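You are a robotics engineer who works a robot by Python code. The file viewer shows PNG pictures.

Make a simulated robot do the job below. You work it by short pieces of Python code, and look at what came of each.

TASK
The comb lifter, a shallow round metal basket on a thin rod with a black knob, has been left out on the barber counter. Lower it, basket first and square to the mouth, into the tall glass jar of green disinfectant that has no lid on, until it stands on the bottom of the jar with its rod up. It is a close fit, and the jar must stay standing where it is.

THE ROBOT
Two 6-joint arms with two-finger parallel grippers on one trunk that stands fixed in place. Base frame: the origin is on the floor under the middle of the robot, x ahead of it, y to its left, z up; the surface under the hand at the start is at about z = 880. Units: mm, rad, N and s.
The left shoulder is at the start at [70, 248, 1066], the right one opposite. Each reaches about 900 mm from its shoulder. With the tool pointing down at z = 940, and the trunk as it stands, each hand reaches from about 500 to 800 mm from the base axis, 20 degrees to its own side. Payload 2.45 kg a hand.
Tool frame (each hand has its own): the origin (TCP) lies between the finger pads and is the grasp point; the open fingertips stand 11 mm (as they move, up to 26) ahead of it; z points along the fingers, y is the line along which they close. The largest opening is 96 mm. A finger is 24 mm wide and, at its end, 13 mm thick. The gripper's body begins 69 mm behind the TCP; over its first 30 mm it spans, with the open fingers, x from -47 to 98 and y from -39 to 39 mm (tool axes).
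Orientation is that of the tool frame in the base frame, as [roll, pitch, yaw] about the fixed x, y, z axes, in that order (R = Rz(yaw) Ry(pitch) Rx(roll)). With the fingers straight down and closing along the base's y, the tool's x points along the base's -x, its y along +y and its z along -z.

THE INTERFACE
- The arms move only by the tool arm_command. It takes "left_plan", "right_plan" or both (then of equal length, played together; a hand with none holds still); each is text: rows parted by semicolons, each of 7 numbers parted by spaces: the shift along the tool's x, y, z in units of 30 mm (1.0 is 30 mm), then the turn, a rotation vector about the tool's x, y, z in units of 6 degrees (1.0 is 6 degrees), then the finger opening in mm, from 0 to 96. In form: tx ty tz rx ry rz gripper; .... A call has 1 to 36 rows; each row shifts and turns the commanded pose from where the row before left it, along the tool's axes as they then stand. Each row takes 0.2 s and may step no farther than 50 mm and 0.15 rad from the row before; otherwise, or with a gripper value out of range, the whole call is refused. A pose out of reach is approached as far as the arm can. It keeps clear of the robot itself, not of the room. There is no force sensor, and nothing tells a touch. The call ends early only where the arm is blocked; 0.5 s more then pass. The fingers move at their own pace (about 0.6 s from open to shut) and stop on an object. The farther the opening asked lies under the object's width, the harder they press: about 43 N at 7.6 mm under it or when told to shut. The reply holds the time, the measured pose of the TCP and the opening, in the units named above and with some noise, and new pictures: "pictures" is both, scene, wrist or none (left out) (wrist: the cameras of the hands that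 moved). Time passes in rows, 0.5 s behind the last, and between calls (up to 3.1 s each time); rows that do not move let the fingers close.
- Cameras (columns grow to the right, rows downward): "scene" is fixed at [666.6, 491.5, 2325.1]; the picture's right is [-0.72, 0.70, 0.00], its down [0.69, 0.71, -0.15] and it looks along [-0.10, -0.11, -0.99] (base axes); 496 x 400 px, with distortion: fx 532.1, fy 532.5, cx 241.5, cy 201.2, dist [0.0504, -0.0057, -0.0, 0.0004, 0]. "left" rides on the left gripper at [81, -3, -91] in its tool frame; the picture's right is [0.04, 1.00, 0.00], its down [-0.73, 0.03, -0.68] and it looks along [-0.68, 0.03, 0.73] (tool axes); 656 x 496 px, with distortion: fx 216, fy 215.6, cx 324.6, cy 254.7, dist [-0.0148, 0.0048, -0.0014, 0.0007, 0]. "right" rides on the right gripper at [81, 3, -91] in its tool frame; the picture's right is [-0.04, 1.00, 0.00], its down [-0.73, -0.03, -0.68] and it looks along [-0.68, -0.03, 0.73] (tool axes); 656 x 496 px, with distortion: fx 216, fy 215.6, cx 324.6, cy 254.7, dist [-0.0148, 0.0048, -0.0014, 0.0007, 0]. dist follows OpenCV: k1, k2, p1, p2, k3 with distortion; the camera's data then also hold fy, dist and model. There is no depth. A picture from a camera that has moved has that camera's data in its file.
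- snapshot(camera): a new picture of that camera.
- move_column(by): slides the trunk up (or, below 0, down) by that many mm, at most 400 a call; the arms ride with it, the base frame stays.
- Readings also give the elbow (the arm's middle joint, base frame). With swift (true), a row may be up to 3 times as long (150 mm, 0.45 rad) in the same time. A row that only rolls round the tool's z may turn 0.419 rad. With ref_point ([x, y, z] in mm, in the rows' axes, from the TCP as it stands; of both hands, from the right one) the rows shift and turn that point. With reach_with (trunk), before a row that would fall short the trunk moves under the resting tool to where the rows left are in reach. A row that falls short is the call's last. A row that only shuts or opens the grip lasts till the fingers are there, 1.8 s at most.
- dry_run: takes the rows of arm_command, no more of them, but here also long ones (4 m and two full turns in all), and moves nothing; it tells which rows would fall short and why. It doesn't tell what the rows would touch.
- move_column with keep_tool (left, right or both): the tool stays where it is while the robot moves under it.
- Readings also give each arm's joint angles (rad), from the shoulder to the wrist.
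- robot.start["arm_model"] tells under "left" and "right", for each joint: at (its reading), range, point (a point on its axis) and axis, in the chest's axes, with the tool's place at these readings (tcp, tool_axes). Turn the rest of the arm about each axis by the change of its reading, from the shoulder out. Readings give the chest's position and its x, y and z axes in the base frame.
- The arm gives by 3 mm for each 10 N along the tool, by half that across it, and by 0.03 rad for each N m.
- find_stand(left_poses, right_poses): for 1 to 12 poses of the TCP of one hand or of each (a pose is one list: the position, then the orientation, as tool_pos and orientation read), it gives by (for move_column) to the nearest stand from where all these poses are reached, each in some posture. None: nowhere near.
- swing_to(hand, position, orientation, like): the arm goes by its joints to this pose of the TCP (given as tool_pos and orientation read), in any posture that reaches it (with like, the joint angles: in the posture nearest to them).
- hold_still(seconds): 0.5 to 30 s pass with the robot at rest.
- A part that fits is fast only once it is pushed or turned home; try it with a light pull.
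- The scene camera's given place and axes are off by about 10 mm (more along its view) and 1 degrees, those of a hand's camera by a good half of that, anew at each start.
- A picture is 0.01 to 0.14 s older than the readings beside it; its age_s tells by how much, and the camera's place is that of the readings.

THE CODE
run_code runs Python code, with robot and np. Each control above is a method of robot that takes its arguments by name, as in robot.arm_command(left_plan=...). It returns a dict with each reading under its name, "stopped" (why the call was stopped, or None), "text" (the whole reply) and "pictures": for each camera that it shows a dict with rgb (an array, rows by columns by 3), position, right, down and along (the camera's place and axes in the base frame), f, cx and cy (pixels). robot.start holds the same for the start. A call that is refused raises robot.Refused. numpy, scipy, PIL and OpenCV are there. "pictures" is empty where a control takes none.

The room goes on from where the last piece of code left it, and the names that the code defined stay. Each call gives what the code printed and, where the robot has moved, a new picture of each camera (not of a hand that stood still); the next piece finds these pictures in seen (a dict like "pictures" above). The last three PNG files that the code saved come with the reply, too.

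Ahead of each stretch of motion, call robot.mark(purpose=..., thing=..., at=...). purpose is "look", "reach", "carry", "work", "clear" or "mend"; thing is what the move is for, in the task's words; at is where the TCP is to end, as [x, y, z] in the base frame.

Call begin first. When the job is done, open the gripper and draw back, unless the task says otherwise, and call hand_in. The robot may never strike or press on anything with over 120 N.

Request:
begin()

```text
The code runs in /workdir/runs/start0.
time: 0.0
left_tool_pos: [680.2, 248.3, 1089.5]
left_orientation: [-3.141, -0.002, 3.142]
left_opening: 96.1
left_joint angles: [2.34, 0.0, 0.0, 0.887, 0.0, -1.45, 0.0]
left_elbow: [362.8, 244.2, 1306.3]
right_tool_pos: [680.0, -247.9, 1009.9]
right_orientation: [3.141, 0.0, 3.141]
right_opening: 95.7
right_joint angles: [2.302, 0.0, 0.0, 1.068, 0.0, -1.23, 0.0]
right_elbow: [368.7, -248.9, 1295.1]
trunk travel left (down, up): [-550.0, 290.0]
chest position: [5.2, -1.2, 1064.4]
chest axes: [[1.0, 0.0, -0.0048], [0.0, 1.0, 0.0], [0.0048, 0.0, 1.0]]
at 0 s; pictures: scene, right, left
```

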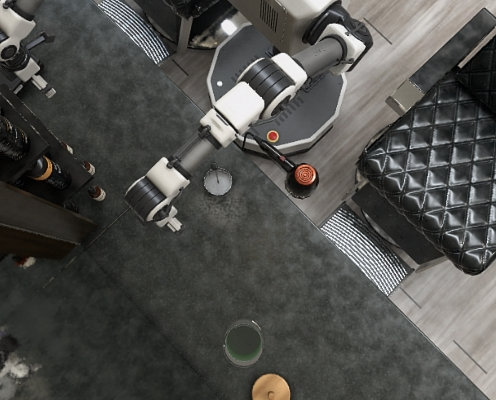

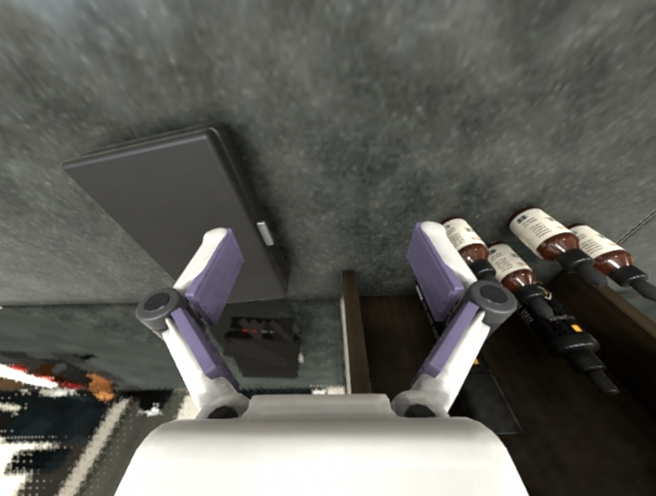

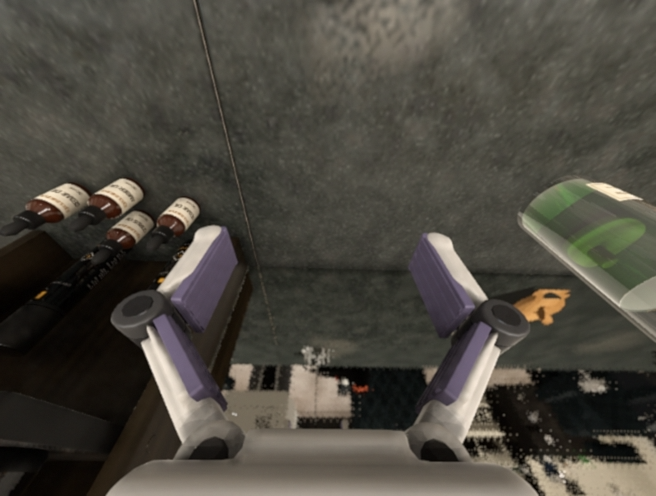

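```python
from PIL import Image
import cv2, json
S=robot.start
print(S.keys())
for k,v in S.items():
    if k not in('pictures',): print(k, v)
for c,p in S['pictures'].items():
    print(c,{k:v for k,v in p.items() if k!='rgb'}, p['rgb'].shape)
sc=S['pictures']['scene']['rgb']
Image.fromarray(sc).resize((1488,1200),Image.LANCZOS).save('s0.png')
Image.fromarray(sc[140:240,170:270]).resize((1000,1000),Image.BICUBIC).save('s1.png')
Image.fromarray(sc[300:400,200:300]).resize((1000,1000),Image.BICUBIC).save('s2.png')
```

```text
dict_keys(['stopped', 'text', 'time', 'left_tool_pos', 'left_orientation', 'left_opening', 'left_joint angles', 'left_elbow', 'right_tool_pos', 'right_orientation', 'right_opening', 'right_joint angles', 'right_elbow', 'trunk travel left (down, up)', 'chest position', 'chest axes', 'pictures', 'arm_model'])
stopped None
text time: 0.0
left_tool_pos: [680.2, 248.3, 1089.5]
left_orientation: [-3.141, -0.002, 3.142]
left_opening: 96.1
left_joint angles: [2.34, 0.0, 0.0, 0.887, 0.0, -1.45, 0.0]
left_elbow: [362.8, 244.2, 1306.3]
right_tool_pos: [680.0, -247.9, 1009.9]
right_orientation: [3.141, 0.0, 3.141]
right_opening: 95.7
right_joint angles: [2.302, 0.0, 0.0, 1.068, 0.0, -1.23, 0.0]
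right_elbow: [368.7, -248.9, 1295.1]
trunk travel left (down, up): [-550.0, 290.0]
chest position: [5.2, -1.2, 1064.4]
chest axes: [[1.0, 0.0, -0.0048], [0.0, 1.0, 0.0], [0.0048, 0.0, 1.0]]
time 0.0
left_tool_pos [680.2, 248.3, 1089.5]
left_orientation [-3.141, -0.002, 3.142]
left_opening 96.1
left_joint angles [2.34, 0.0, 0.0, 0.887, 0.0, -1.45, 0.0]
left_elbow [362.8, 244.2, 1306.3]
right_tool_pos [680.0, -247.9, 1009.9]
right_orientation [3.141, 0.0, 3.141]
right_opening 95.7
right_joint angles [2.302, 0.0, 0.0, 1.068, 0.0, -1.23, 0.0]
right_elbow [368.7, -248.9, 1295.1]
trunk travel left (down, up) [-550.0, 290.0]
chest position [5.2, -1.2, 1064.4]
chest axes [[1.0, 0.0, -0.0048], [0.0, 1.0, 0.0], [0.0048, 0.0, 1.0]]
arm_model {'left': {'at': [2.34049, 0.0, 0.0, 0.88698, 0.00035, -1.44967, -0.00017], 'range': [[-1.15192, 2.96706], [-0.40143, 2.56563], [0.0, 0.0], [0.03491, 2.51327], [-2.86234, 2.86234], [-2.00713, 2.00713], [-3.00197, 3.00197]], 'point': [[64.9, 175.9, 0.6], [64.9, 248.2, 0.6], [145.5, 248.2, 79.4], [355.2, 248.2, 241.2], [457.6, 248.2, 260.8], [667.9, 248.2, 237.1], [668.4, 248.2, 182.1]], 'axis': [[0.0, -1.0, 0.0], [-0.6993, 0.0, 0.7148], [0.0, 0.0, 0.0], [0.0, 1.0, 0.0], [-0.9937, 0.0, 0.1123], [0.0, -1.0, 0.0003], [-0.0086, 0.0003, 1.0]], 'slides': [False, False, False, False, False, False, False], 'tcp': [669.7, 248.2, 30.5], 'tool_axes': [[-1.0, 0.0002, -0.0086], [0.0002, 1.0, -0.0003], [0.0086, -0.0003, -1.0]]}, 'right': {'at': [2.30244, 0.0, 0.0, 1.06849, 0.0, -1.23028, 0.0], 'range': [[-1.15192, 2.96706], [-0.40143, 2.56563], [0.0, 0.0], [0.03491, 2.51327], [-2.86234, 2.86234], [-2.00713, 2.00713], [-3.00197, 3.00197]], 'point': [[64.9, -175.9, 0.6], [64.9, -248.2, 0.6], [148.4, -248.3, 76.3], [364.1, -248.3, 230.0], [468.4, -248.3, 226.8],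 [668.4, -248.3, 157.8], [668.9, -248.3, 102.8]], 'axis': [[0.0, -1.0, 0.0], [0.6716, 0.0, -0.7409], [0.0, 0.0, 0.0], [0.0001, 1.0, 0.0001], [0.9454, 0.0, -0.326], [0.0, -1.0, 0.0], [0.0085, 0.0, -1.0]], 'slides': [False, False, False, False, False, False, False], 'tcp': [670.2, -248.3, -48.8], 'tool_axes': [[-1.0, 0.0001, -0.0085], [0.0001, 1.0, 0.0], [0.0085, 0.0, -1.0]]}}
scene {'position': array([ 666.6,  491.5, 2325.1]), 'right': array([-0.7189,  0.6951,  0.    ]), 'down': array([ 0.6876,  0.7111, -0.1472]), 'along': array([-0.1023, -0.1058, -0.9891]), 'f': 532.1, 'cx': 241.5, 'cy': 201.2, 'fy': 532.5, 'dist': array([ 0.0504, -0.0057, -0.    ,  0.0004,  0.    ]), 'model': 'radial', 'age_s': 0.105} (400, 496, 3)
right {'position': array([ 600.3, -246. , 1100.6]), 'right': array([ 0.0398,  0.9992, -0.0018]), 'down': array([ 0.7338, -0.028 ,  0.6787]), 'along': array([ 0.6781, -0.0283, -0.7344]), 'f': 216.0, 'cx': 324.6, 'cy': 254.7, 'fy': 215.6, 'dist': array([-0.0148,  0.0048, -0.0014,  0.0007,  0.    ]), 'model': 'radial', 'age_s': 0.12} (496, 656, 3)
left {'position': array([ 598.8,  245.1, 1180. ]), 'right': array([-0.0388,  0.9992, -0.0019]), 'down': array([0.7344, 0.0299, 0.678 ]), 'along': array([ 0.6776,  0.0249, -0.7351]), 'f': 216.0, 'cx': 324.6, 'cy': 254.7, 'fy': 215.6, 'dist': array([-0.0148,  0.0048, -0.0014,  0.0007,  0.    ]), 'model': 'radial', 'age_s': 0.104} (496, 656, 3)
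at 0 s; pictures: s0.png, s1.png, s2.png
```

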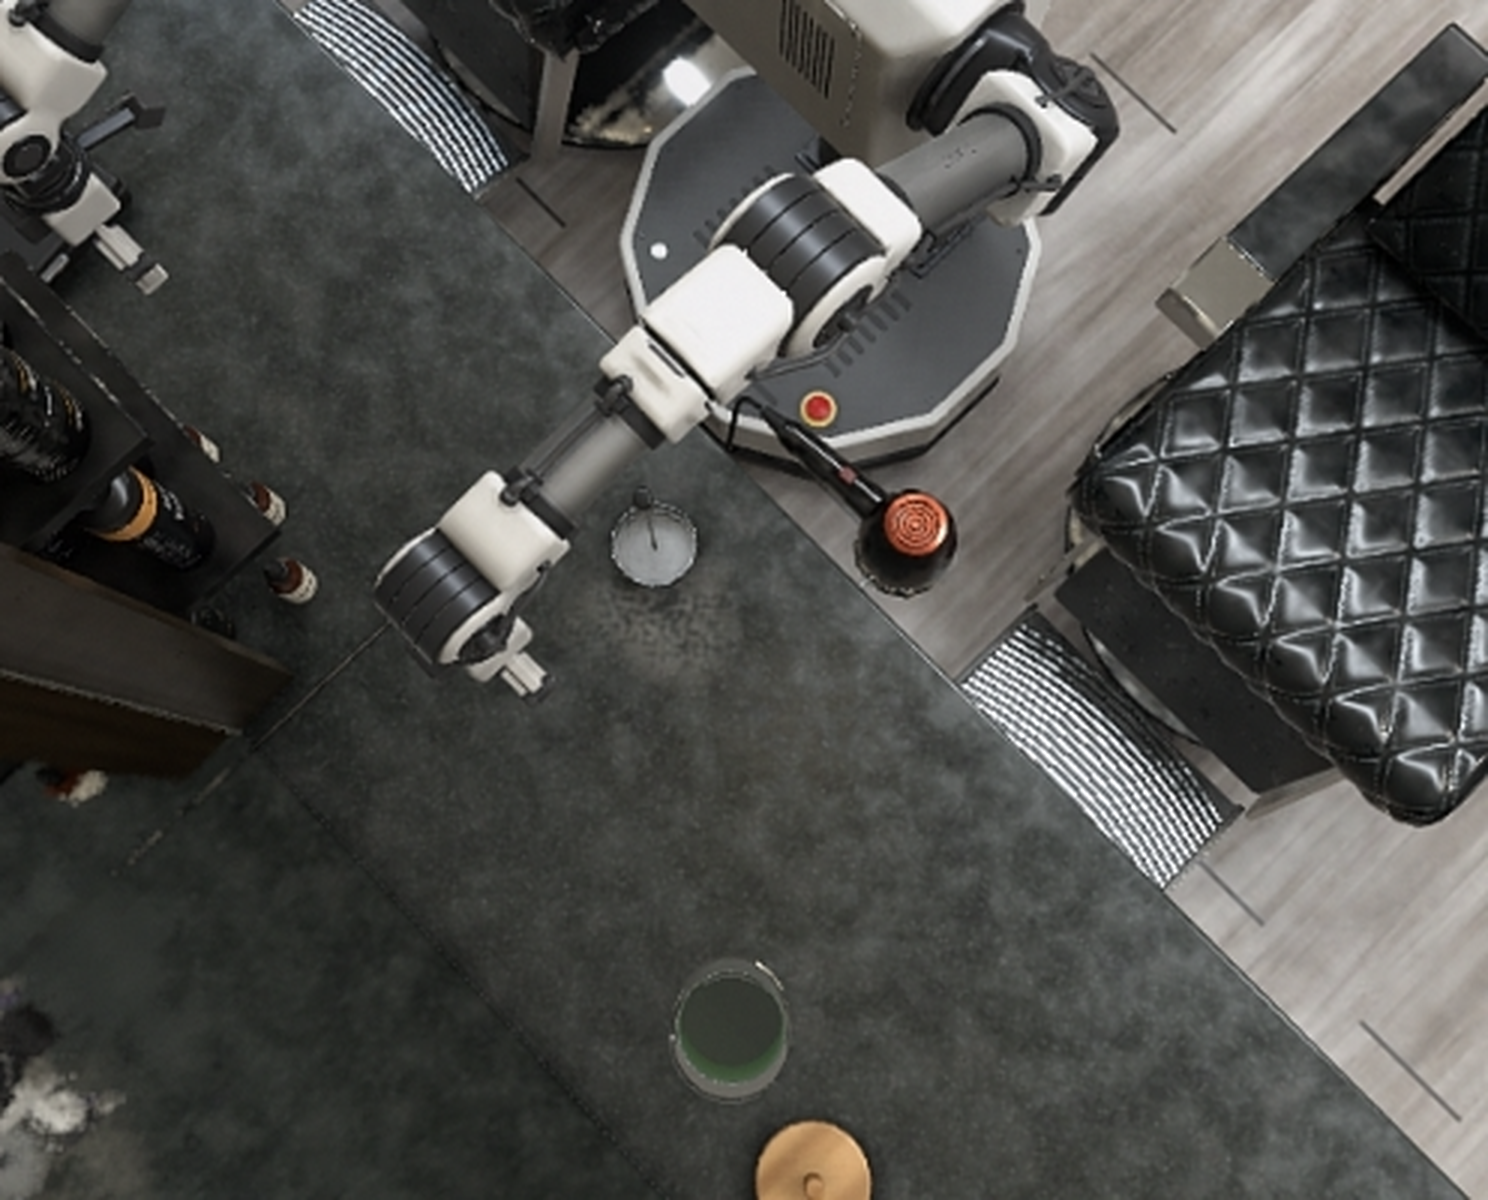

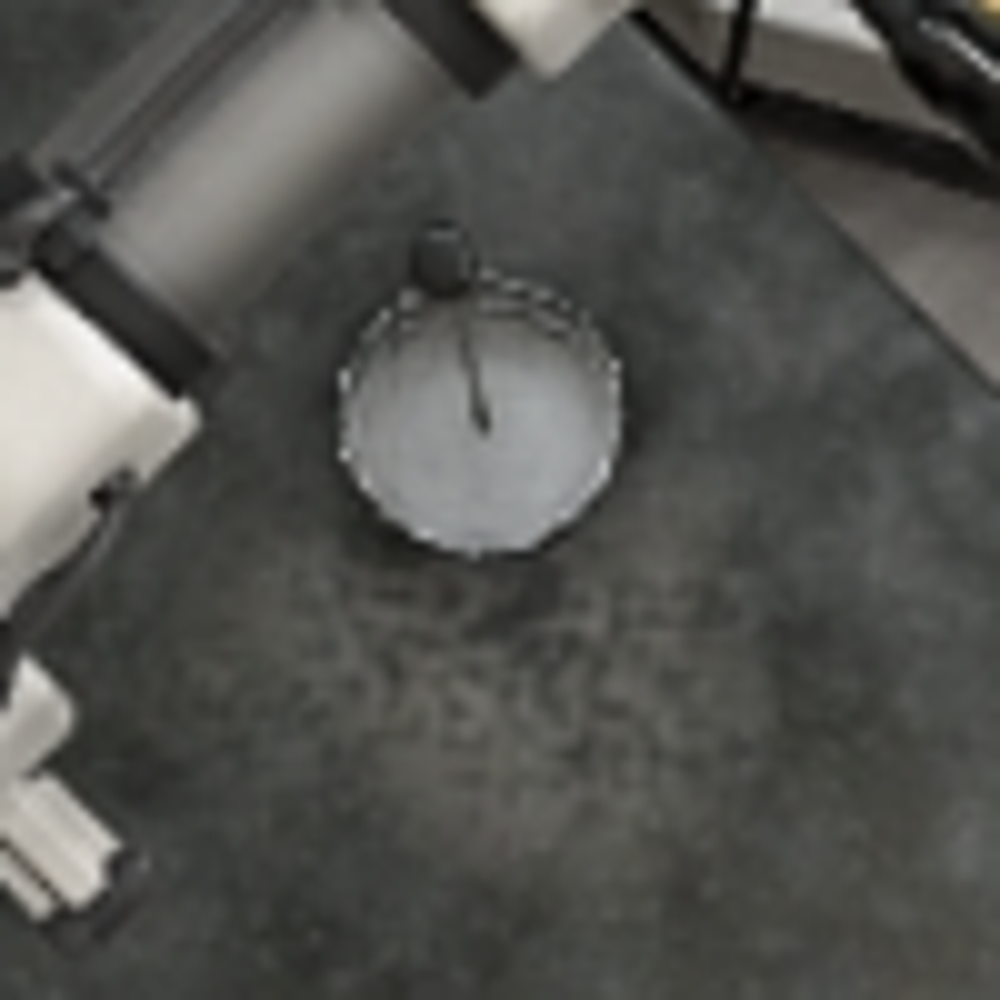

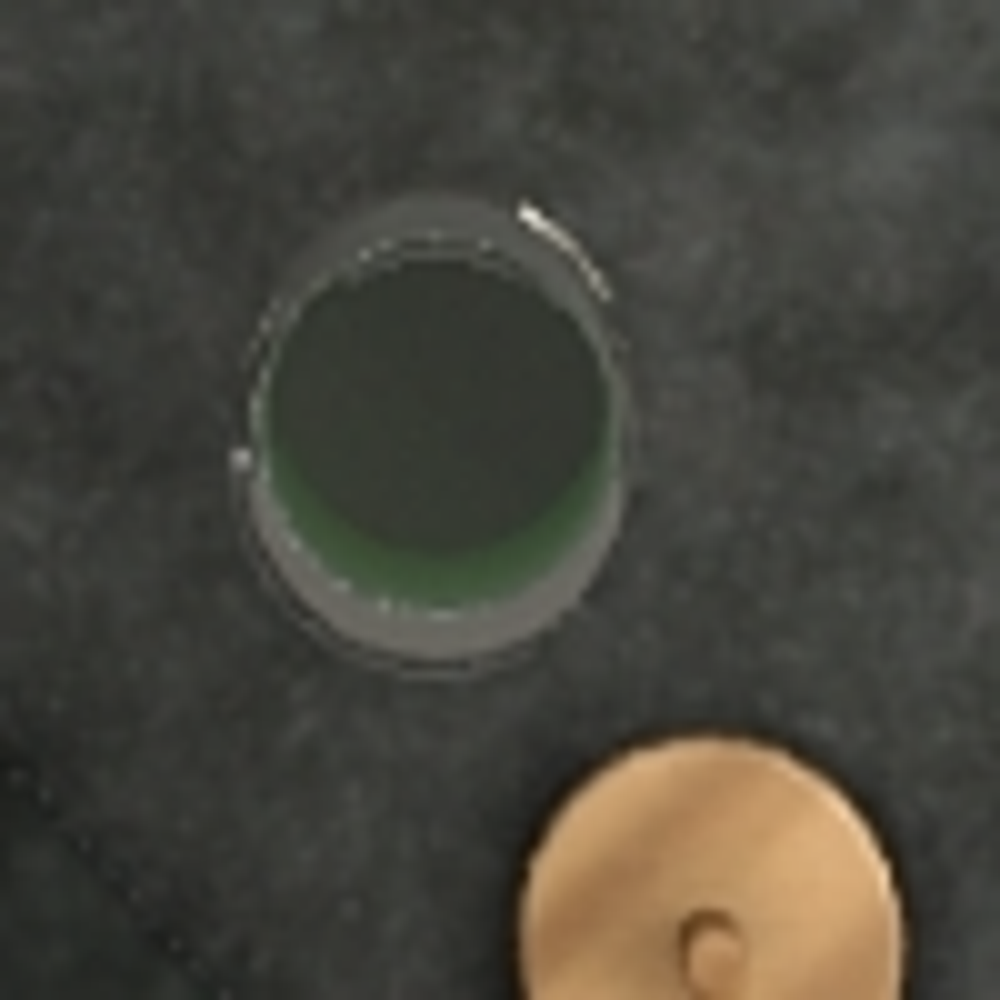

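```python
from scipy.spatial.transform import Rotation as Rot
def Kd(p): return np.array([[p['f'],0,p['cx']],[0,p['fy'],p['cy']],[0,0,1.]]), np.array(p['dist'],float)
def Rc(p):
    M=np.array([p['right'],p['down'],p['along']]).T
    u,s,vt=np.linalg.svd(M); return u@vt
def ray(p,u,v):
    K,d=Kd(p); n=cv2.undistortPoints(np.array([[[u,v]]],float),K,d)[0,0]
    r=Rc(p)@np.array([n[0],n[1],1.]); return r/np.linalg.norm(r)
def onz(p,u,v,z):
    r=ray(p,u,v); o=np.array(p['position']); return o+r*(z-o[2])/r[2]
def proj(p,X):
    K,d=Kd(p); X=np.atleast_2d(X).astype(float); Xc=(X-p['position'])@Rc(p)
    return cv2.projectPoints(Xc,np.zeros(3),np.zeros(3),K,d)[0][:,0]
def avg(cam,n=8):
    ps=[robot.snapshot(camera=cam)['pictures'][cam] for _ in range(n)]
    p=dict(ps[-1]); p['rgb']=np.mean([q['rgb'].astype(float) for q in ps],0)
    for k in('position','right','down','along'): p[k]=np.mean([q[k] for q in ps],0)
    return p
def crop(p,x0,y0,x1,y1,s,name,gain=1,gamma=1,lines=None):
    a=np.clip(((p['rgb'][y0:y1,x0:x1]/255.)**gamma)*gain*255,0,255).astype(np.uint8)
    a=cv2.resize(a,None,fx=s,fy=s,interpolation=cv2.INTER_CUBIC)
    if lines:
        for L,c in lines:
            q=((np.array(L)-[x0,y0]+0.5)*s-0.5)
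            for t in q: cv2.circle(a,(int(round(t[0])),int(round(t[1]))),1,c,-1)
    Image.fromarray(a).save(name)
sc0=avg('scene',12); l0=avg('left',8)
print(robot.snapshot(camera='scene')['text'])
print('lifter base',onz(sc0,170+48.3-.5,140+42.5-.5,883))
for z in (1000,1050,1100,1150): print('knob',onz(sc0,170+44.2-.5,140+26.3-.5,z))
print('basket l,r',onz(sc0,170+34-.5,140+41-.5,895),onz(sc0,170+62.5-.5,140+41-.5,895))
print('jar bottom',onz(sc0,243.5-.5,338-.5,880))
for z in (1000,1050,1100,1150): print('jar top',onz(sc0,243.5-.5,347-.5,z))
crop(l0,480,140,656,360,5,'l0.png',gamma=.8)
crop(sc0,215,310,275,375,16,'s2.png',gain=1.8)
crop(sc0,195,155,240,200,20,'s1.png',gain=1.5)
```

```text
taken
lifter base [527.23122103 253.44476053 883.        ]
knob [ 517.15253604  235.26614454 1000.        ]
knob [ 522.79163739  244.93461693 1050.        ]
knob [ 528.43073874  254.60308933 1100.        ]
knob [ 534.06984009  264.27156173 1150.        ]
basket l,r [553.60548778 225.26541068 895.        ] [497.6185347  279.38469357 895.        ]
jar bottom [766.68701386 600.64546086 880.        ]
jar top [ 772.96977036  606.65412769 1000.        ]
jar top [ 768.95611968  602.30901684 1050.        ]
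jar top [ 764.942469    597.96390599 1100.        ]
jar top [ 760.92881832  593.61879515 1150.        ]
at 0 s; pictures: l0.png, s2.png, s1.png
```

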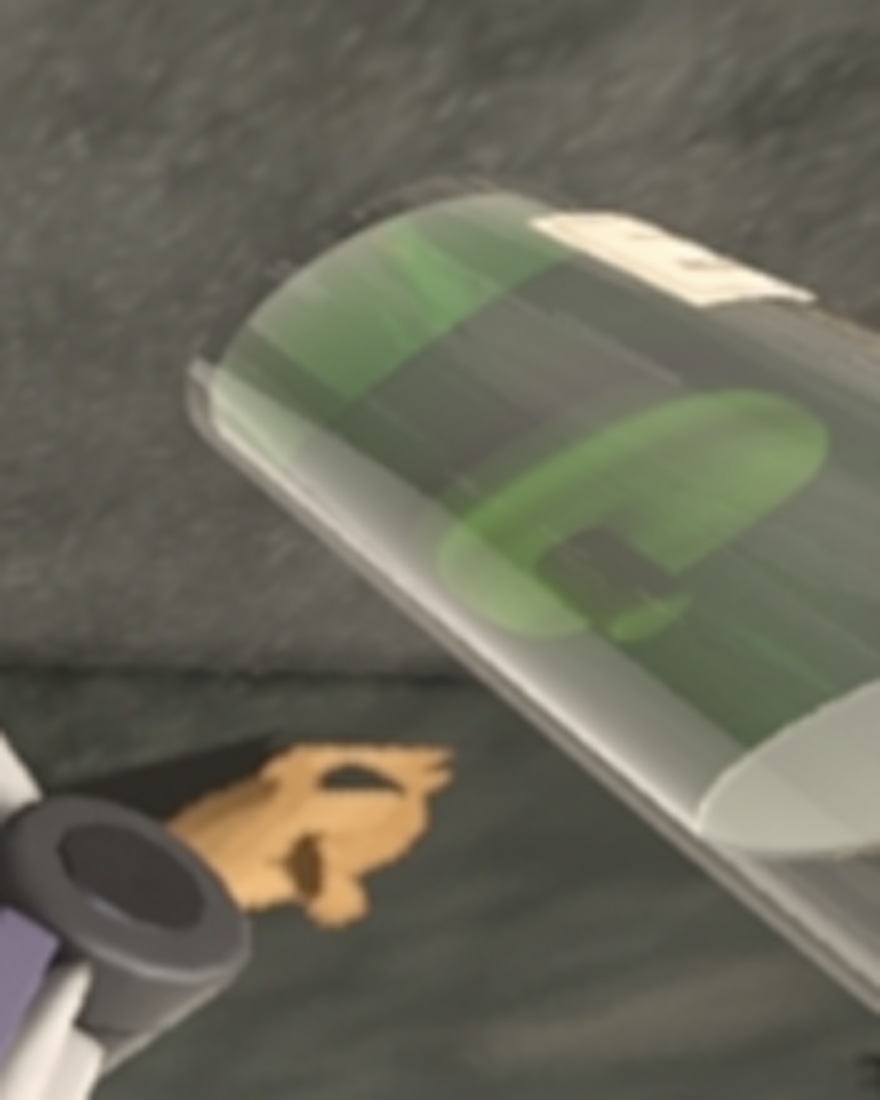

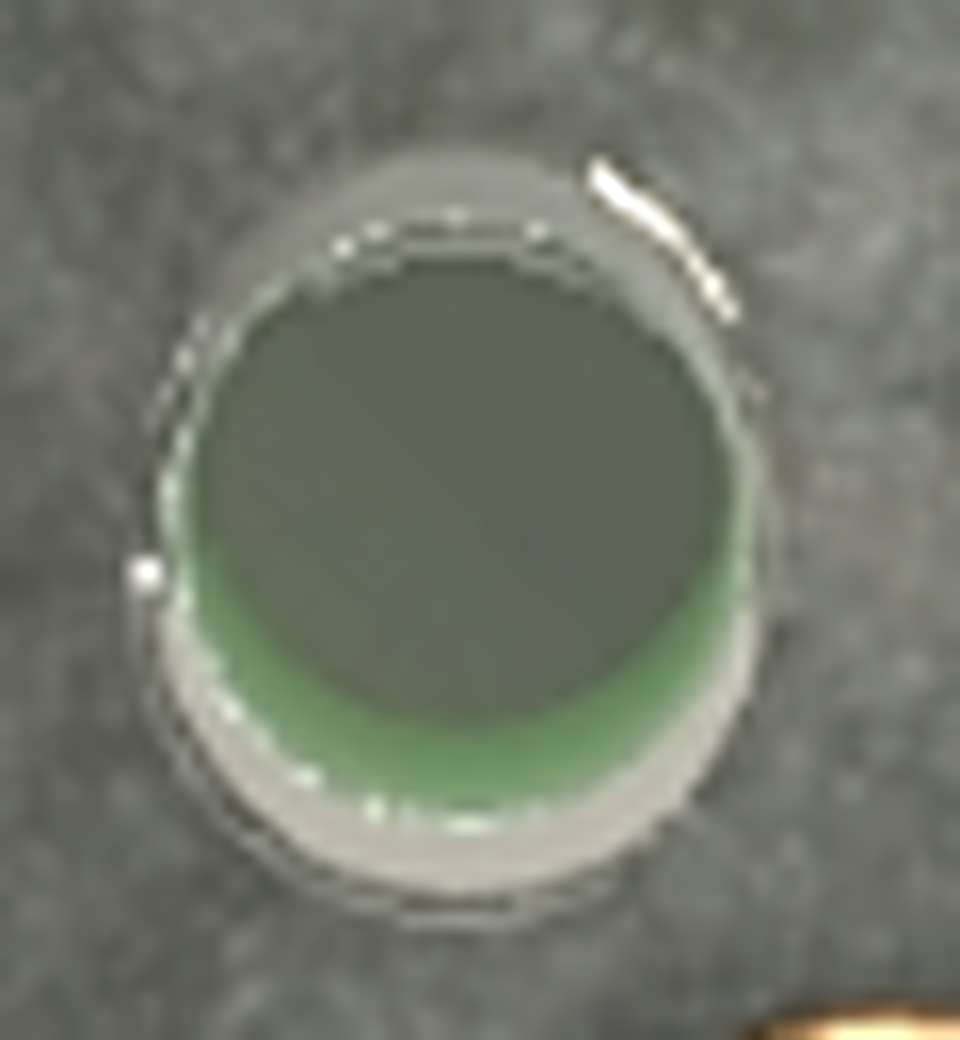

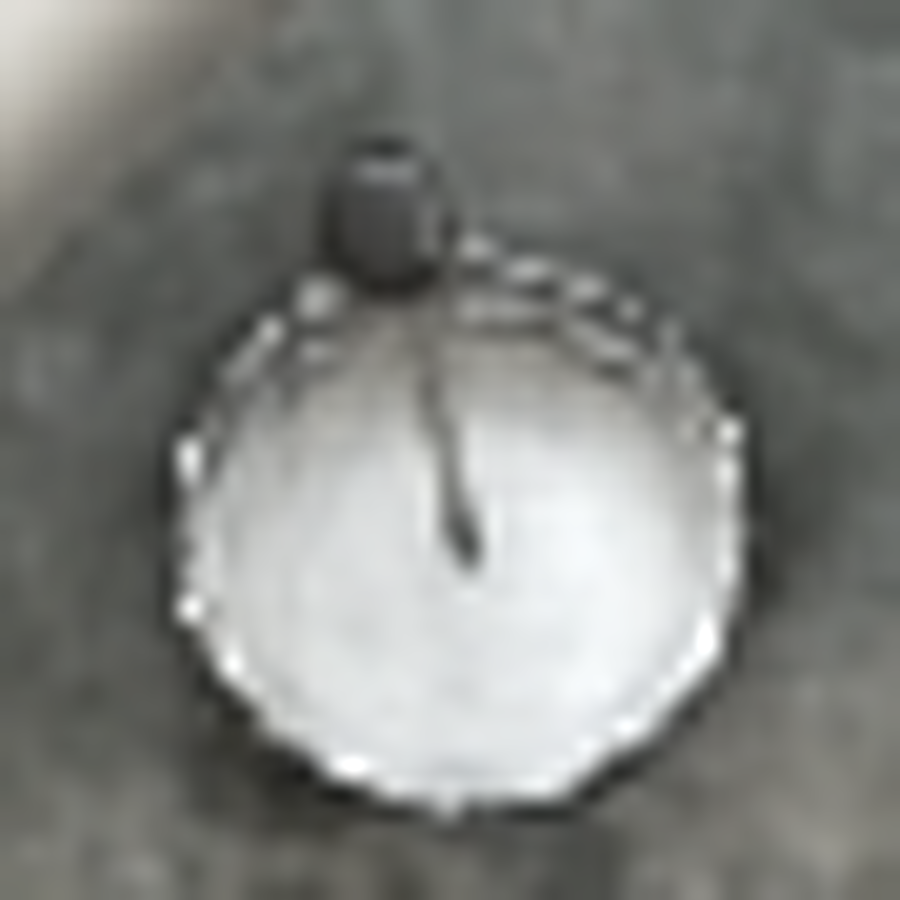

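```python
from scipy.optimize import least_squares
def circ(c,r,z,n=120):
    a=np.linspace(0,2*np.pi,n,endpoint=False); return np.c_[c[0]+r*np.cos(a),c[1]+r*np.sin(a),np.full(n,z)]
def uc(pts,x0,y0,s): return (np.array(pts,float)+.5)/s-.5+[x0,y0]
# left view silhouette
A=uc([[205,440],[540,720],[875,1005]],480,140,5); B=uc([[520,190],[700,262],[875,335]],480,140,5)
for L in(A,B):
    print([round(np.degrees(np.arctan2(*ray(l0,*q)[[1,0]])),2) for q in L])
base=uc([[187,390],[205,345],[270,270],[350,213],[430,180],[490,182]],480,140,5)
print(np.array([onz(l0,*q,880) for q in base]).round(1))
liq=uc([[698,825],[730,775],[800,725],[875,685],[760,852],[850,850]],480,140,5)
for z in (1020,1040,1060): print(z,np.array([onz(l0,*q,z)[:2] for q in liq]).round(0).tolist())
ln=[]
for z,c in((880,(255,0,0)),(1050,(0,255,0)),(1100,(0,0,255))):
    ln.append((proj(sc0,circ((765,598),46,z)),c))
crop(sc0,215,310,275,375,16,'s2.png',gain=1.8,lines=ln)
ln=[]
for z,c in((880,(255,0,0)),(1050,(0,255,0)),(1100,(0,0,255))):
    ln.append((proj(l0,circ((765,598),46,z)),c))
crop(l0,480,140,656,360,5,'l0.png',gamma=.8,lines=ln)
```

```text
[np.float64(59.51), np.float64(59.82), np.float64(59.78)]
[np.float64(73.27), np.float64(73.53), np.float64(73.62)]
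[[780.3 567.  880. ]
 [763.7 561.9 880. ]
 [737.9 564.7 880. ]
 [719.6 575.5 880. ]
 [709.3 590.9 880. ]
 [709.3 608.4 880. ]]
1020 [[820.0, 635.0], [799.0, 622.0], [780.0, 619.0], [766.0, 620.0], [831.0, 663.0], [829.0, 685.0]]
1040 [[792.0, 586.0], [774.0, 575.0], [757.0, 572.0], [745.0, 573.0], [802.0, 611.0], [801.0, 630.0]]
1060 [[765.0, 537.0], [749.0, 528.0], [735.0, 525.0], [724.0, 526.0], [773.0, 559.0], [772.0, 575.0]]
at 0 s; pictures: s2.png, l0.png
```

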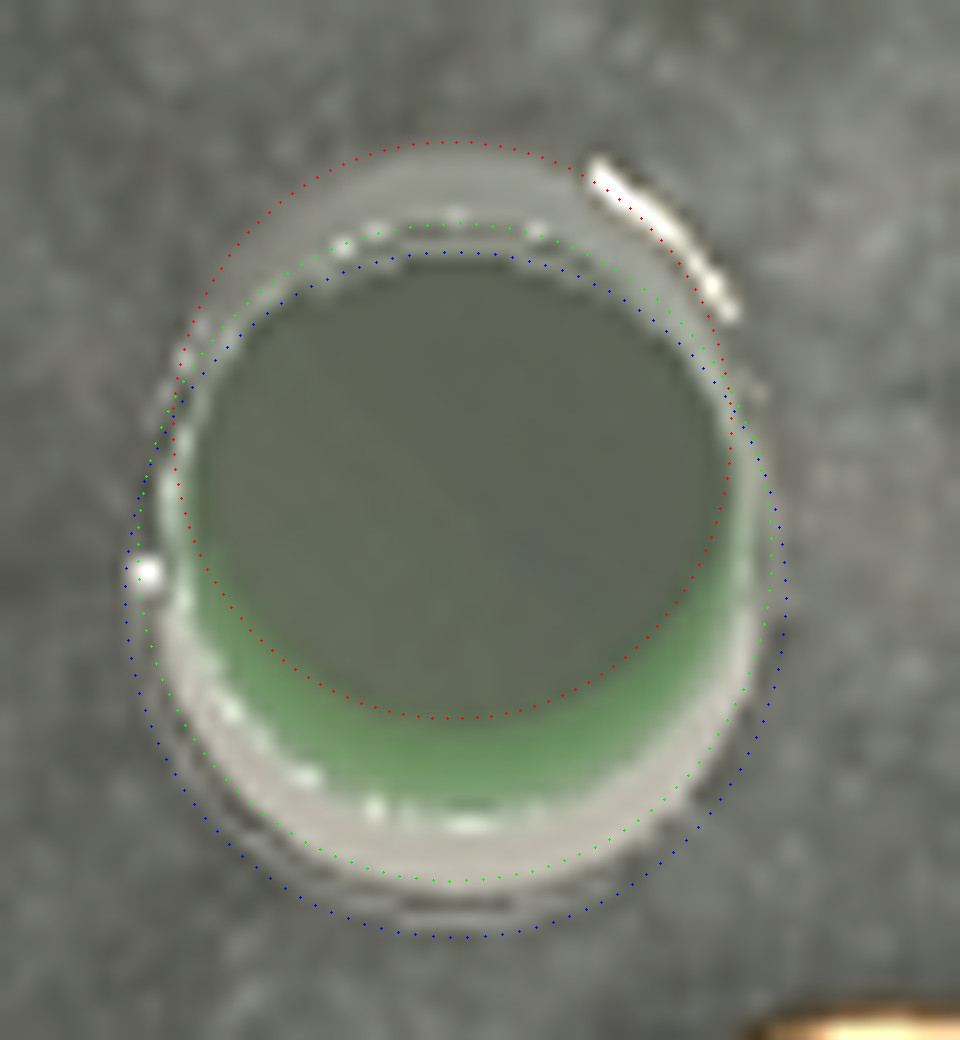

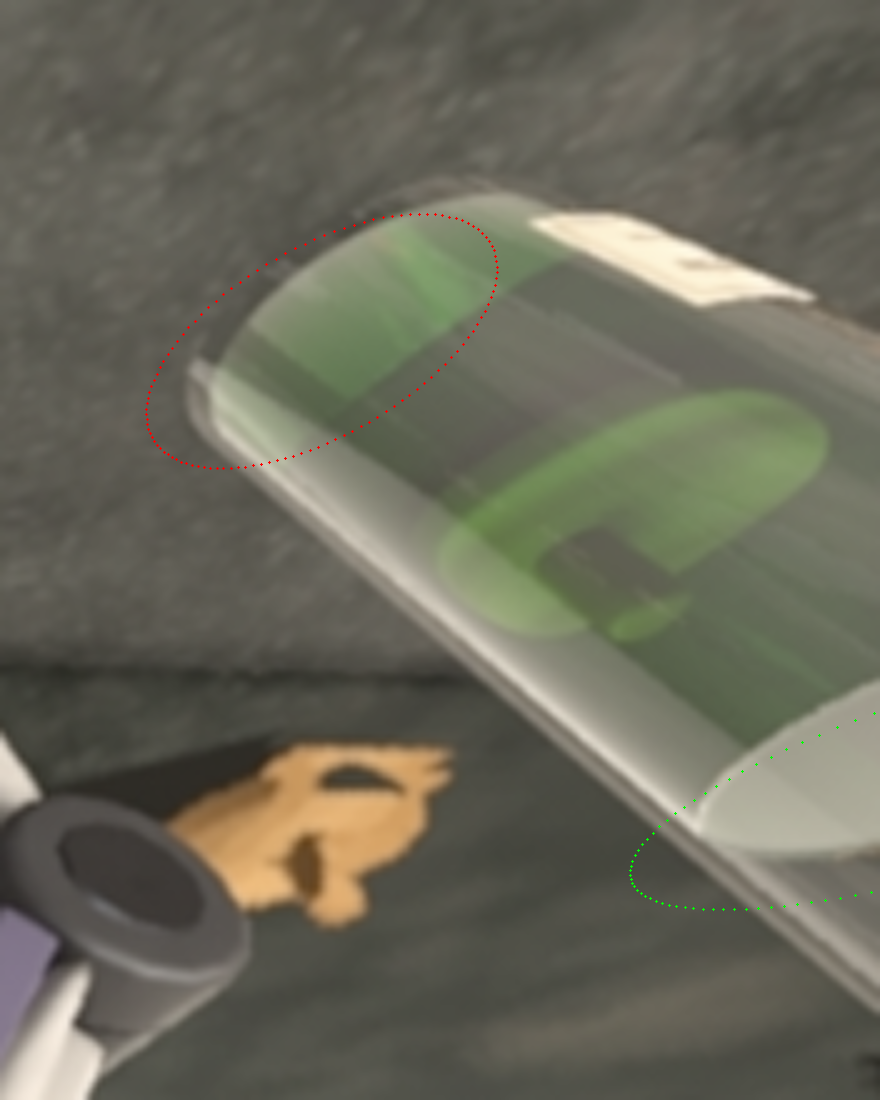

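```python
AM=S['arm_model']['left']
q0=np.array(AM['at']); PT=np.array(AM['point']); AX=np.array(AM['axis']); RG=np.array(AM['range'])
T0=np.eye(4); T0[:3,:3]=np.array(AM['tool_axes']).T; T0[:3,3]=AM['tcp']
CH=np.array(S['chest position']); CA=np.array(S['chest axes']).T
def fk(q,h=0,pts=False):
    T=np.eye(4); P=[]
    for i in range(7):
        P.append(T[:3,:3]@PT[i]+T[:3,3])
        if i==2: continue
        R=Rot.from_rotvec(AX[i]/np.linalg.norm(AX[i])*(q[i]-q0[i])).as_matrix()
        M=np.eye(4); M[:3,:3]=R; M[:3,3]=PT[i]-R@PT[i]; T=T@M
    T=T@T0
    p=T[:3,3]+CH+[5,1.2,h-5]; 
    if pts: return p,T[:3,:3],np.array(P)+CH+[5,1.2,h-5]
    return p,T[:3,:3]
print(fk(q0))
idx=[0,1,3,4,5,6]
def ik(p,R,h,qi):
    def f(x):
        q=np.zeros(7); q[idx]=x; pp,RR=fk(q,h); return np.r_[(pp-p)/200,Rot.from_matrix(RR@R.T).as_rotvec()]
    x0=np.clip(np.array(qi)[idx],RG[idx,0]+1e-3,RG[idx,1]-1e-3)
    r=least_squares(f,x0,bounds=(RG[idx,0],RG[idx,1])); q=np.zeros(7); q[idx]=r.x
    return q,np.linalg.norm(r.fun)
def Rtool(tilt,yaw,over):
    t=np.radians(tilt); z=np.array([np.sin(t),0,-np.cos(t)]); x=np.array([-np.cos(t),0,-np.sin(t)])
    if over: x=-x
    return Rot.from_euler('z',yaw,degrees=True).as_matrix()@np.c_[x,np.cross(z,x),z]
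def allik(p,R,h):
    out=[]
    for q5 in(-2,0,2):
        for q6 in(-1,1):
            for q7 in(-2,0,2):
                q,e=ik(np.array(p,float),R,h,[1.8,.3,0,1.2,q5,q6,q7])
                if e<2e-3 and not any(np.abs(q-o).max()<.05 for o in out): out.append(q)
    return out
np.set_printoptions(precision=2,suppress=True,linewidth=150)
for over,tilt in((0,45),(0,60),(1,75),(1,88)):
    for nm,p,yaws in(('lift',[527,253,1095],(-30,0,30)),('above',[756,604,1330],(10,27,45)),('in',[756,604,1105],(10,27,45))):
        for y in yaws:
            print(over,tilt,nm,y,allik(p,Rtool(tilt,y,over),200))
```

```text
(array([ 679.9,  248.2, 1089.9]), array([[-1.0e+00,  2.0e-04,  8.6e-03],
       [ 2.0e-04,  1.0e+00, -3.0e-04],
       [-8.6e-03, -3.0e-04, -1.0e+00]]))
0 45 lift -30 [array([ 2.54,  0.43,  0.  ,  2.32, -0.56,  0.43, -0.3 ]), array([ 2.54,  0.43,  0.  ,  2.32,  2.58, -0.43,  2.84])]
0 45 lift 0 [array([ 2.52,  0.03,  0.  ,  2.42,  0.01,  0.69, -0.03])]
0 45 lift 30 [array([ 2.53, -0.38,  0.  ,  2.33, -2.57, -0.46, -2.9 ]), array([ 2.53, -0.38,  0.  ,  2.33,  0.57,  0.46,  0.24])]
0 45 above 10 [array([ 2.32,  0.55,  0.  ,  0.71, -0.13, -0.78, -0.34])]
0 45 above 27 [array([ 2.34,  0.49,  0.  ,  0.79, -0.48, -0.72,  0.2 ]), array([ 2.34,  0.49,  0.  ,  0.79,  2.67,  0.72, -2.94])]
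0 45 above 45 [array([ 2.27,  0.41,  0.  ,  0.71, -0.71, -0.85,  0.65]), array([ 2.27,  0.41,  0.  ,  0.71,  2.44,  0.85, -2.49])]
0 45 in 10 [array([ 2.1 ,  0.62,  0.  ,  1.02,  0.15, -0.28, -0.62])]
0 45 in 27 [array([ 2.11,  0.55,  0.  ,  1.08, -0.85, -0.24,  0.63]), array([ 2.11,  0.55,  0.  ,  1.08,  2.29,  0.24, -2.52])]
0 45 in 45 [array([ 2.06,  0.46,  0.  ,  1.02, -1.16, -0.45,  1.23]), array([ 2.06,  0.46,  0.  ,  1.02,  1.99,  0.45, -1.92])]
0 60 lift -30 [array([ 2.44,  0.58,  0.  ,  2.38, -0.65,  0.75, -0.42]), array([ 2.44,  0.58,  0.  ,  2.38,  2.49, -0.75,  2.73])]
0 60 lift 0 [array([ 2.38,  0.03,  0.  ,  2.51, -0.01,  1.17, -0.03])]
0 60 lift 30 []
0 60 above 10 [array([ 2.47,  0.63,  0.  ,  1.06, -0.13, -0.31, -0.4 ])]
0 60 above 27 [array([ 2.46,  0.54,  0.  ,  1.13, -1.13, -0.33,  0.8 ]), array([ 2.46,  0.54,  0.  ,  1.13,  2.01,  0.33, -2.35])]
0 60 above 45 [array([ 2.39,  0.43,  0.  ,  1.06, -1.35, -0.58,  1.26]), array([ 2.39,  0.43,  0.  ,  1.06,  1.79,  0.58, -1.88])]
0 60 in 10 [array([ 2.12,  0.68,  0.  ,  1.2 , -1.01,  0.21,  0.48]), array([ 2.12,  0.68,  0.  ,  1.2 ,  2.13, -0.21, -2.65])]
0 60 in 27 [array([ 2.12,  0.58,  0.  ,  1.27, -2.75, -0.3 ,  2.49]), array([ 2.12,  0.58,  0.  ,  1.27,  0.39,  0.3 , -0.65])]
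0 60 in 45 [array([ 2.06,  0.46,  0.  ,  1.21, -2.1 , -0.5 ,  2.15]), array([ 2.06,  0.46,  0.  ,  1.21,  1.04,  0.5 , -0.99])]
1 75 lift -30 [array([ 2.29,  0.66,  0.  ,  2.38, -0.84,  1.09,  2.71]), array([ 2.29,  0.66,  0.  ,  2.38,  2.3 , -1.09, -0.43])]
1 75 lift 0 []
1 75 lift 30 []
1 75 above 10 [array([ 2.5 ,  0.69,  0.  ,  1.25, -0.93,  0.12, -2.82]), array([ 2.5 ,  0.69,  0.  ,  1.25,  2.21, -0.12,  0.33])]
1 75 above 27 [array([ 2.48,  0.58,  0.  ,  1.32, -2.54, -0.35, -0.99]), array([2.48, 0.58, 0.  , 1.32, 0.6 , 0.35, 2.15])]
1 75 above 45 [array([ 2.4 ,  0.44,  0.  ,  1.25, -2.1 , -0.62, -1.17]), array([2.4 , 0.44, 0.  , 1.25, 1.04, 0.62, 1.97])]
1 75 in 10 [array([ 2.06,  0.7 ,  0.  ,  1.28,  2.48, -0.57,  0.13])]
1 75 in 27 [array([2.06, 0.59, 0.  , 1.34, 0.02, 0.66, 2.86])]
1 75 in 45 [array([ 2.  ,  0.45,  0.  ,  1.28, -2.54, -0.77, -0.55]), array([2.  , 0.45, 0.  , 1.28, 0.6 , 0.77, 2.59])]
1 88 lift -30 [array([ 2.12,  0.63,  0.  ,  2.33, -0.99,  1.42,  2.73]), array([ 2.12,  0.63,  0.  ,  2.33,  2.15, -1.42, -0.41])]
1 88 lift 0 []
1 88 lift 30 []
1 88 above 10 [array([ 2.47,  0.73,  0.  ,  1.33,  2.5 , -0.45,  0.01])]
1 88 above 27 [array([2.44, 0.61, 0.  , 1.4 , 0.11, 0.62, 2.6 ])]
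1 88 above 45 [array([ 2.36,  0.45,  0.  ,  1.33, -2.51, -0.82, -0.8 ]), array([2.36, 0.45, 0.  , 1.33, 0.63, 0.82, 2.34])]
1 88 in 10 [array([ 1.95,  0.69,  0.  ,  1.26,  2.54, -0.89,  0.12])]
1 88 in 27 [array([ 1.96,  0.58,  0.  ,  1.33, -0.08,  0.95,  2.97])]
1 88 in 45 [array([ 1.91,  0.43,  0.  ,  1.26, -2.69, -1.01, -0.39]), array([1.91, 0.43, 0.  , 1.26, 0.45, 1.01, 2.76])]
at 0 s; pictures: none, as the robot has not moved
```

```python
for tilt in(33,37):
  for h in(100,180,260):
    for y in(-45,20,35,50,65,80):
        q,e=ik(np.array([525,257,1098.]),Rtool(tilt,y,0),h,[2.6,0,0,2,-1.3*np.sign(y),-.4,1.6*np.sign(y)])
        print(tilt,h,'lift',y,q,round(e,3))
for tilt in(33,37):
  for h in(220,280):
    for y in(27,40,55):
        q,e=ik(np.array([756,604,1325.]),Rtool(tilt,y,0),h,[2.3,.4,0,.8,-.6,-.8,.6])
        q2,e2=ik(np.array([756,604,1103.]),Rtool(tilt,y,0),h,q)
        print(tilt,h,'jar',y,q,round(e,3),q2,round(e2,3))
r0=avg('right',4)
crop(r0,0,0,656,496,2,'r0.png',gamma=.6)
crop(l0,0,0,656,496,2,'l0.png',gamma=.7)
for uv in((93,178),(48,145),(97,226)):
    print(uv,[onz(sc0,*uv,z).round() for z in(880,1000,1200,1400)])
```

```text
33 100 lift -45 [ 2.81  0.37  0.    2.11  0.34 -0.35 -1.27] 0.0
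33 100 lift 20 [ 2.84 -0.14  0.    2.23 -0.86 -0.12  1.26] 0.0
33 100 lift 35 [ 2.82 -0.25  0.    2.17 -0.61 -0.24  1.31] 0.0
33 100 lift 50 [ 2.78 -0.32  0.    2.09 -0.49 -0.41  1.46] 0.0
33 100 lift 65 [ 2.74 -0.35  0.    2.   -0.43 -0.6   1.64] 0.0
33 100 lift 80 [ 2.68 -0.34  0.    1.89 -0.39 -0.8   1.83] 0.0
33 180 lift -45 [ 2.62  0.4   0.    2.16  0.89 -0.19 -1.9 ] 0.0
33 180 lift 20 [ 2.63 -0.15  0.    2.28 -2.56 -0.2   3.  ] 0.001
33 180 lift 35 [ 2.62 -0.27  0.    2.23 -1.76 -0.17  2.52] 0.0
33 180 lift 50 [ 2.6  -0.34  0.    2.15 -0.96 -0.26  2.  ] 0.0
33 180 lift 65 [ 2.57 -0.37  0.    2.05 -0.64 -0.44  1.93] 0.0
33 180 lift 80 [ 2.52 -0.36  0.    1.94 -0.5  -0.64  2.02] 0.0
33 260 lift -45 [ 2.4   0.39  0.    2.16  1.86 -0.23 -2.94] 0.0
33 260 lift 20 [ 2.41 -0.14  0.    2.22 -2.56 -0.31  3.  ] 0.088
33 260 lift 35 [ 2.4  -0.27  0.    2.19 -2.2  -0.28  3.  ] 0.041
33 260 lift 50 [ 2.39 -0.34  0.    2.14 -1.68 -0.27  2.79] 0.0
33 260 lift 65 [ 2.37 -0.36  0.    2.04 -1.03 -0.36  2.39] 0.0
33 260 lift 80 [ 2.33 -0.35  0.    1.93 -0.7  -0.53  2.29] 0.0
37 100 lift -45 [ 2.81  0.43  0.    2.14  0.46 -0.3  -1.42] 0.0
37 100 lift 20 [ 2.84 -0.17  0.    2.27 -1.79 -0.1   2.2 ] 0.0
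37 100 lift 35 [ 2.82 -0.3   0.    2.21 -0.91 -0.2   1.64] 0.0
37 100 lift 50 [ 2.79 -0.37  0.    2.12 -0.6  -0.37  1.6 ] 0.0
37 100 lift 65 [ 2.74 -0.39  0.    2.01 -0.49 -0.58  1.72] 0.0
37 100 lift 80 [ 2.67 -0.38  0.    1.89 -0.44 -0.8   1.89] 0.0
37 180 lift -45 [ 2.62  0.45  0.    2.19  1.21 -0.19 -2.26] 0.0
37 180 lift 20 [ 2.63 -0.17  0.    2.29 -2.55 -0.26  3.  ] 0.044
37 180 lift 35 [ 2.62 -0.31  0.    2.26 -2.1  -0.22  2.9 ] 0.0
37 180 lift 50 [ 2.6  -0.39  0.    2.17 -1.17 -0.26  2.25] 0.0
37 180 lift 65 [ 2.56 -0.4   0.    2.06 -0.73 -0.45  2.05] 0.012
37 180 lift 80 [ 2.51 -0.4   0.    1.94 -0.55 -0.66  2.09] 0.0
37 260 lift -45 [ 2.39  0.44  0.    2.16  1.88 -0.27 -3.  ] 0.016
37 260 lift 20 [ 2.4  -0.16  0.    2.23 -2.55 -0.37  3.  ] 0.129
37 260 lift 35 [ 2.39 -0.31  0.    2.19 -2.16 -0.32  3.  ] 0.075
37 260 lift 50 [ 2.38 -0.38  0.    2.15 -1.8  -0.32  2.95] 0.0
37 260 lift 65 [ 2.35 -0.4   0.    2.04 -1.12 -0.4   2.51] 0.007
37 260 lift 80 [ 2.32 -0.39  0.    1.92 -0.76 -0.57  2.37] 0.0
33 220 jar 27 [ 2.02  0.46  0.    0.18 -0.2  -1.22  0.01] 0.005 [ 1.98  0.52  0.    0.82 -0.31 -0.56  0.14] 0.0
33 220 jar 40 [ 2.01  0.42  0.    0.18 -0.34 -1.23  0.28] 0.015 [ 1.96  0.48  0.    0.79 -0.51 -0.61  0.54] 0.0
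33 220 jar 55 [ 1.99  0.39  0.    0.18 -0.47 -1.26  0.58] 0.054 [ 1.89  0.42  0.    0.66 -0.6  -0.77  0.87] 0.0
33 280 jar 27 [ 2.14  0.49  0.    0.6  -0.31 -0.91  0.09] 0.0 [ 1.86  0.52  0.    0.79 -0.23 -0.47  0.11] 0.0
33 280 jar 40 [ 2.11  0.45  0.    0.56 -0.44 -0.97  0.39] 0.0 [ 1.84  0.47  0.    0.76 -0.47 -0.53  0.55] 0.0
33 280 jar 55 [ 1.96  0.4   0.    0.29 -0.48 -1.17  0.64] 0.0 [ 1.77  0.42  0.    0.62 -0.58 -0.7   0.89] 0.0
37 220 jar 27 [ 2.2   0.47  0.    0.56 -0.33 -0.95  0.09] 0.0 [ 2.02  0.53  0.    0.92 -0.42 -0.42  0.24] 0.0
37 220 jar 40 [ 2.16  0.43  0.    0.51 -0.47 -1.01  0.39] 0.0 [ 1.99  0.48  0.    0.89 -0.67 -0.5   0.7 ] 0.0
37 220 jar 55 [ 1.99  0.38  0.    0.18 -0.51 -1.23  0.6 ] 0.011 [ 1.92  0.42  0.    0.77 -0.76 -0.68  1.02] 0.0
37 280 jar 27 [ 2.21  0.5   0.    0.76 -0.39 -0.76  0.16] 0.0 [ 1.89  0.53  0.    0.89 -0.34 -0.34  0.2 ] 0.0
37 280 jar 40 [ 2.18  0.45  0.    0.73 -0.55 -0.82  0.5 ] 0.0 [ 1.87  0.47  0.    0.86 -0.66 -0.42  0.73] 0.0
37 280 jar 55 [ 2.08  0.4   0.    0.57 -0.63 -0.99  0.77] 0.0 [ 1.81  0.42  0.    0.73 -0.75 -0.61  1.06] 0.0
(93, 178) [array([766.,   6., 880.]), array([ 758.,   47., 1000.]), array([ 744.,  114., 1200.]), array([ 730.,  181., 1400.])]
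(48, 145) [array([ 793., -149.,  880.]), array([ 783.,  -96., 1000.]), array([ 765.,   -7., 1200.]), array([ 748.,   82., 1400.])]
(97, 226) [array([847., 113., 880.]), array([ 832.,  144., 1000.]), array([ 807.,  197., 1200.]), array([ 782.,  249., 1400.])]
at 0 s; pictures: r0.png, l0.png
```

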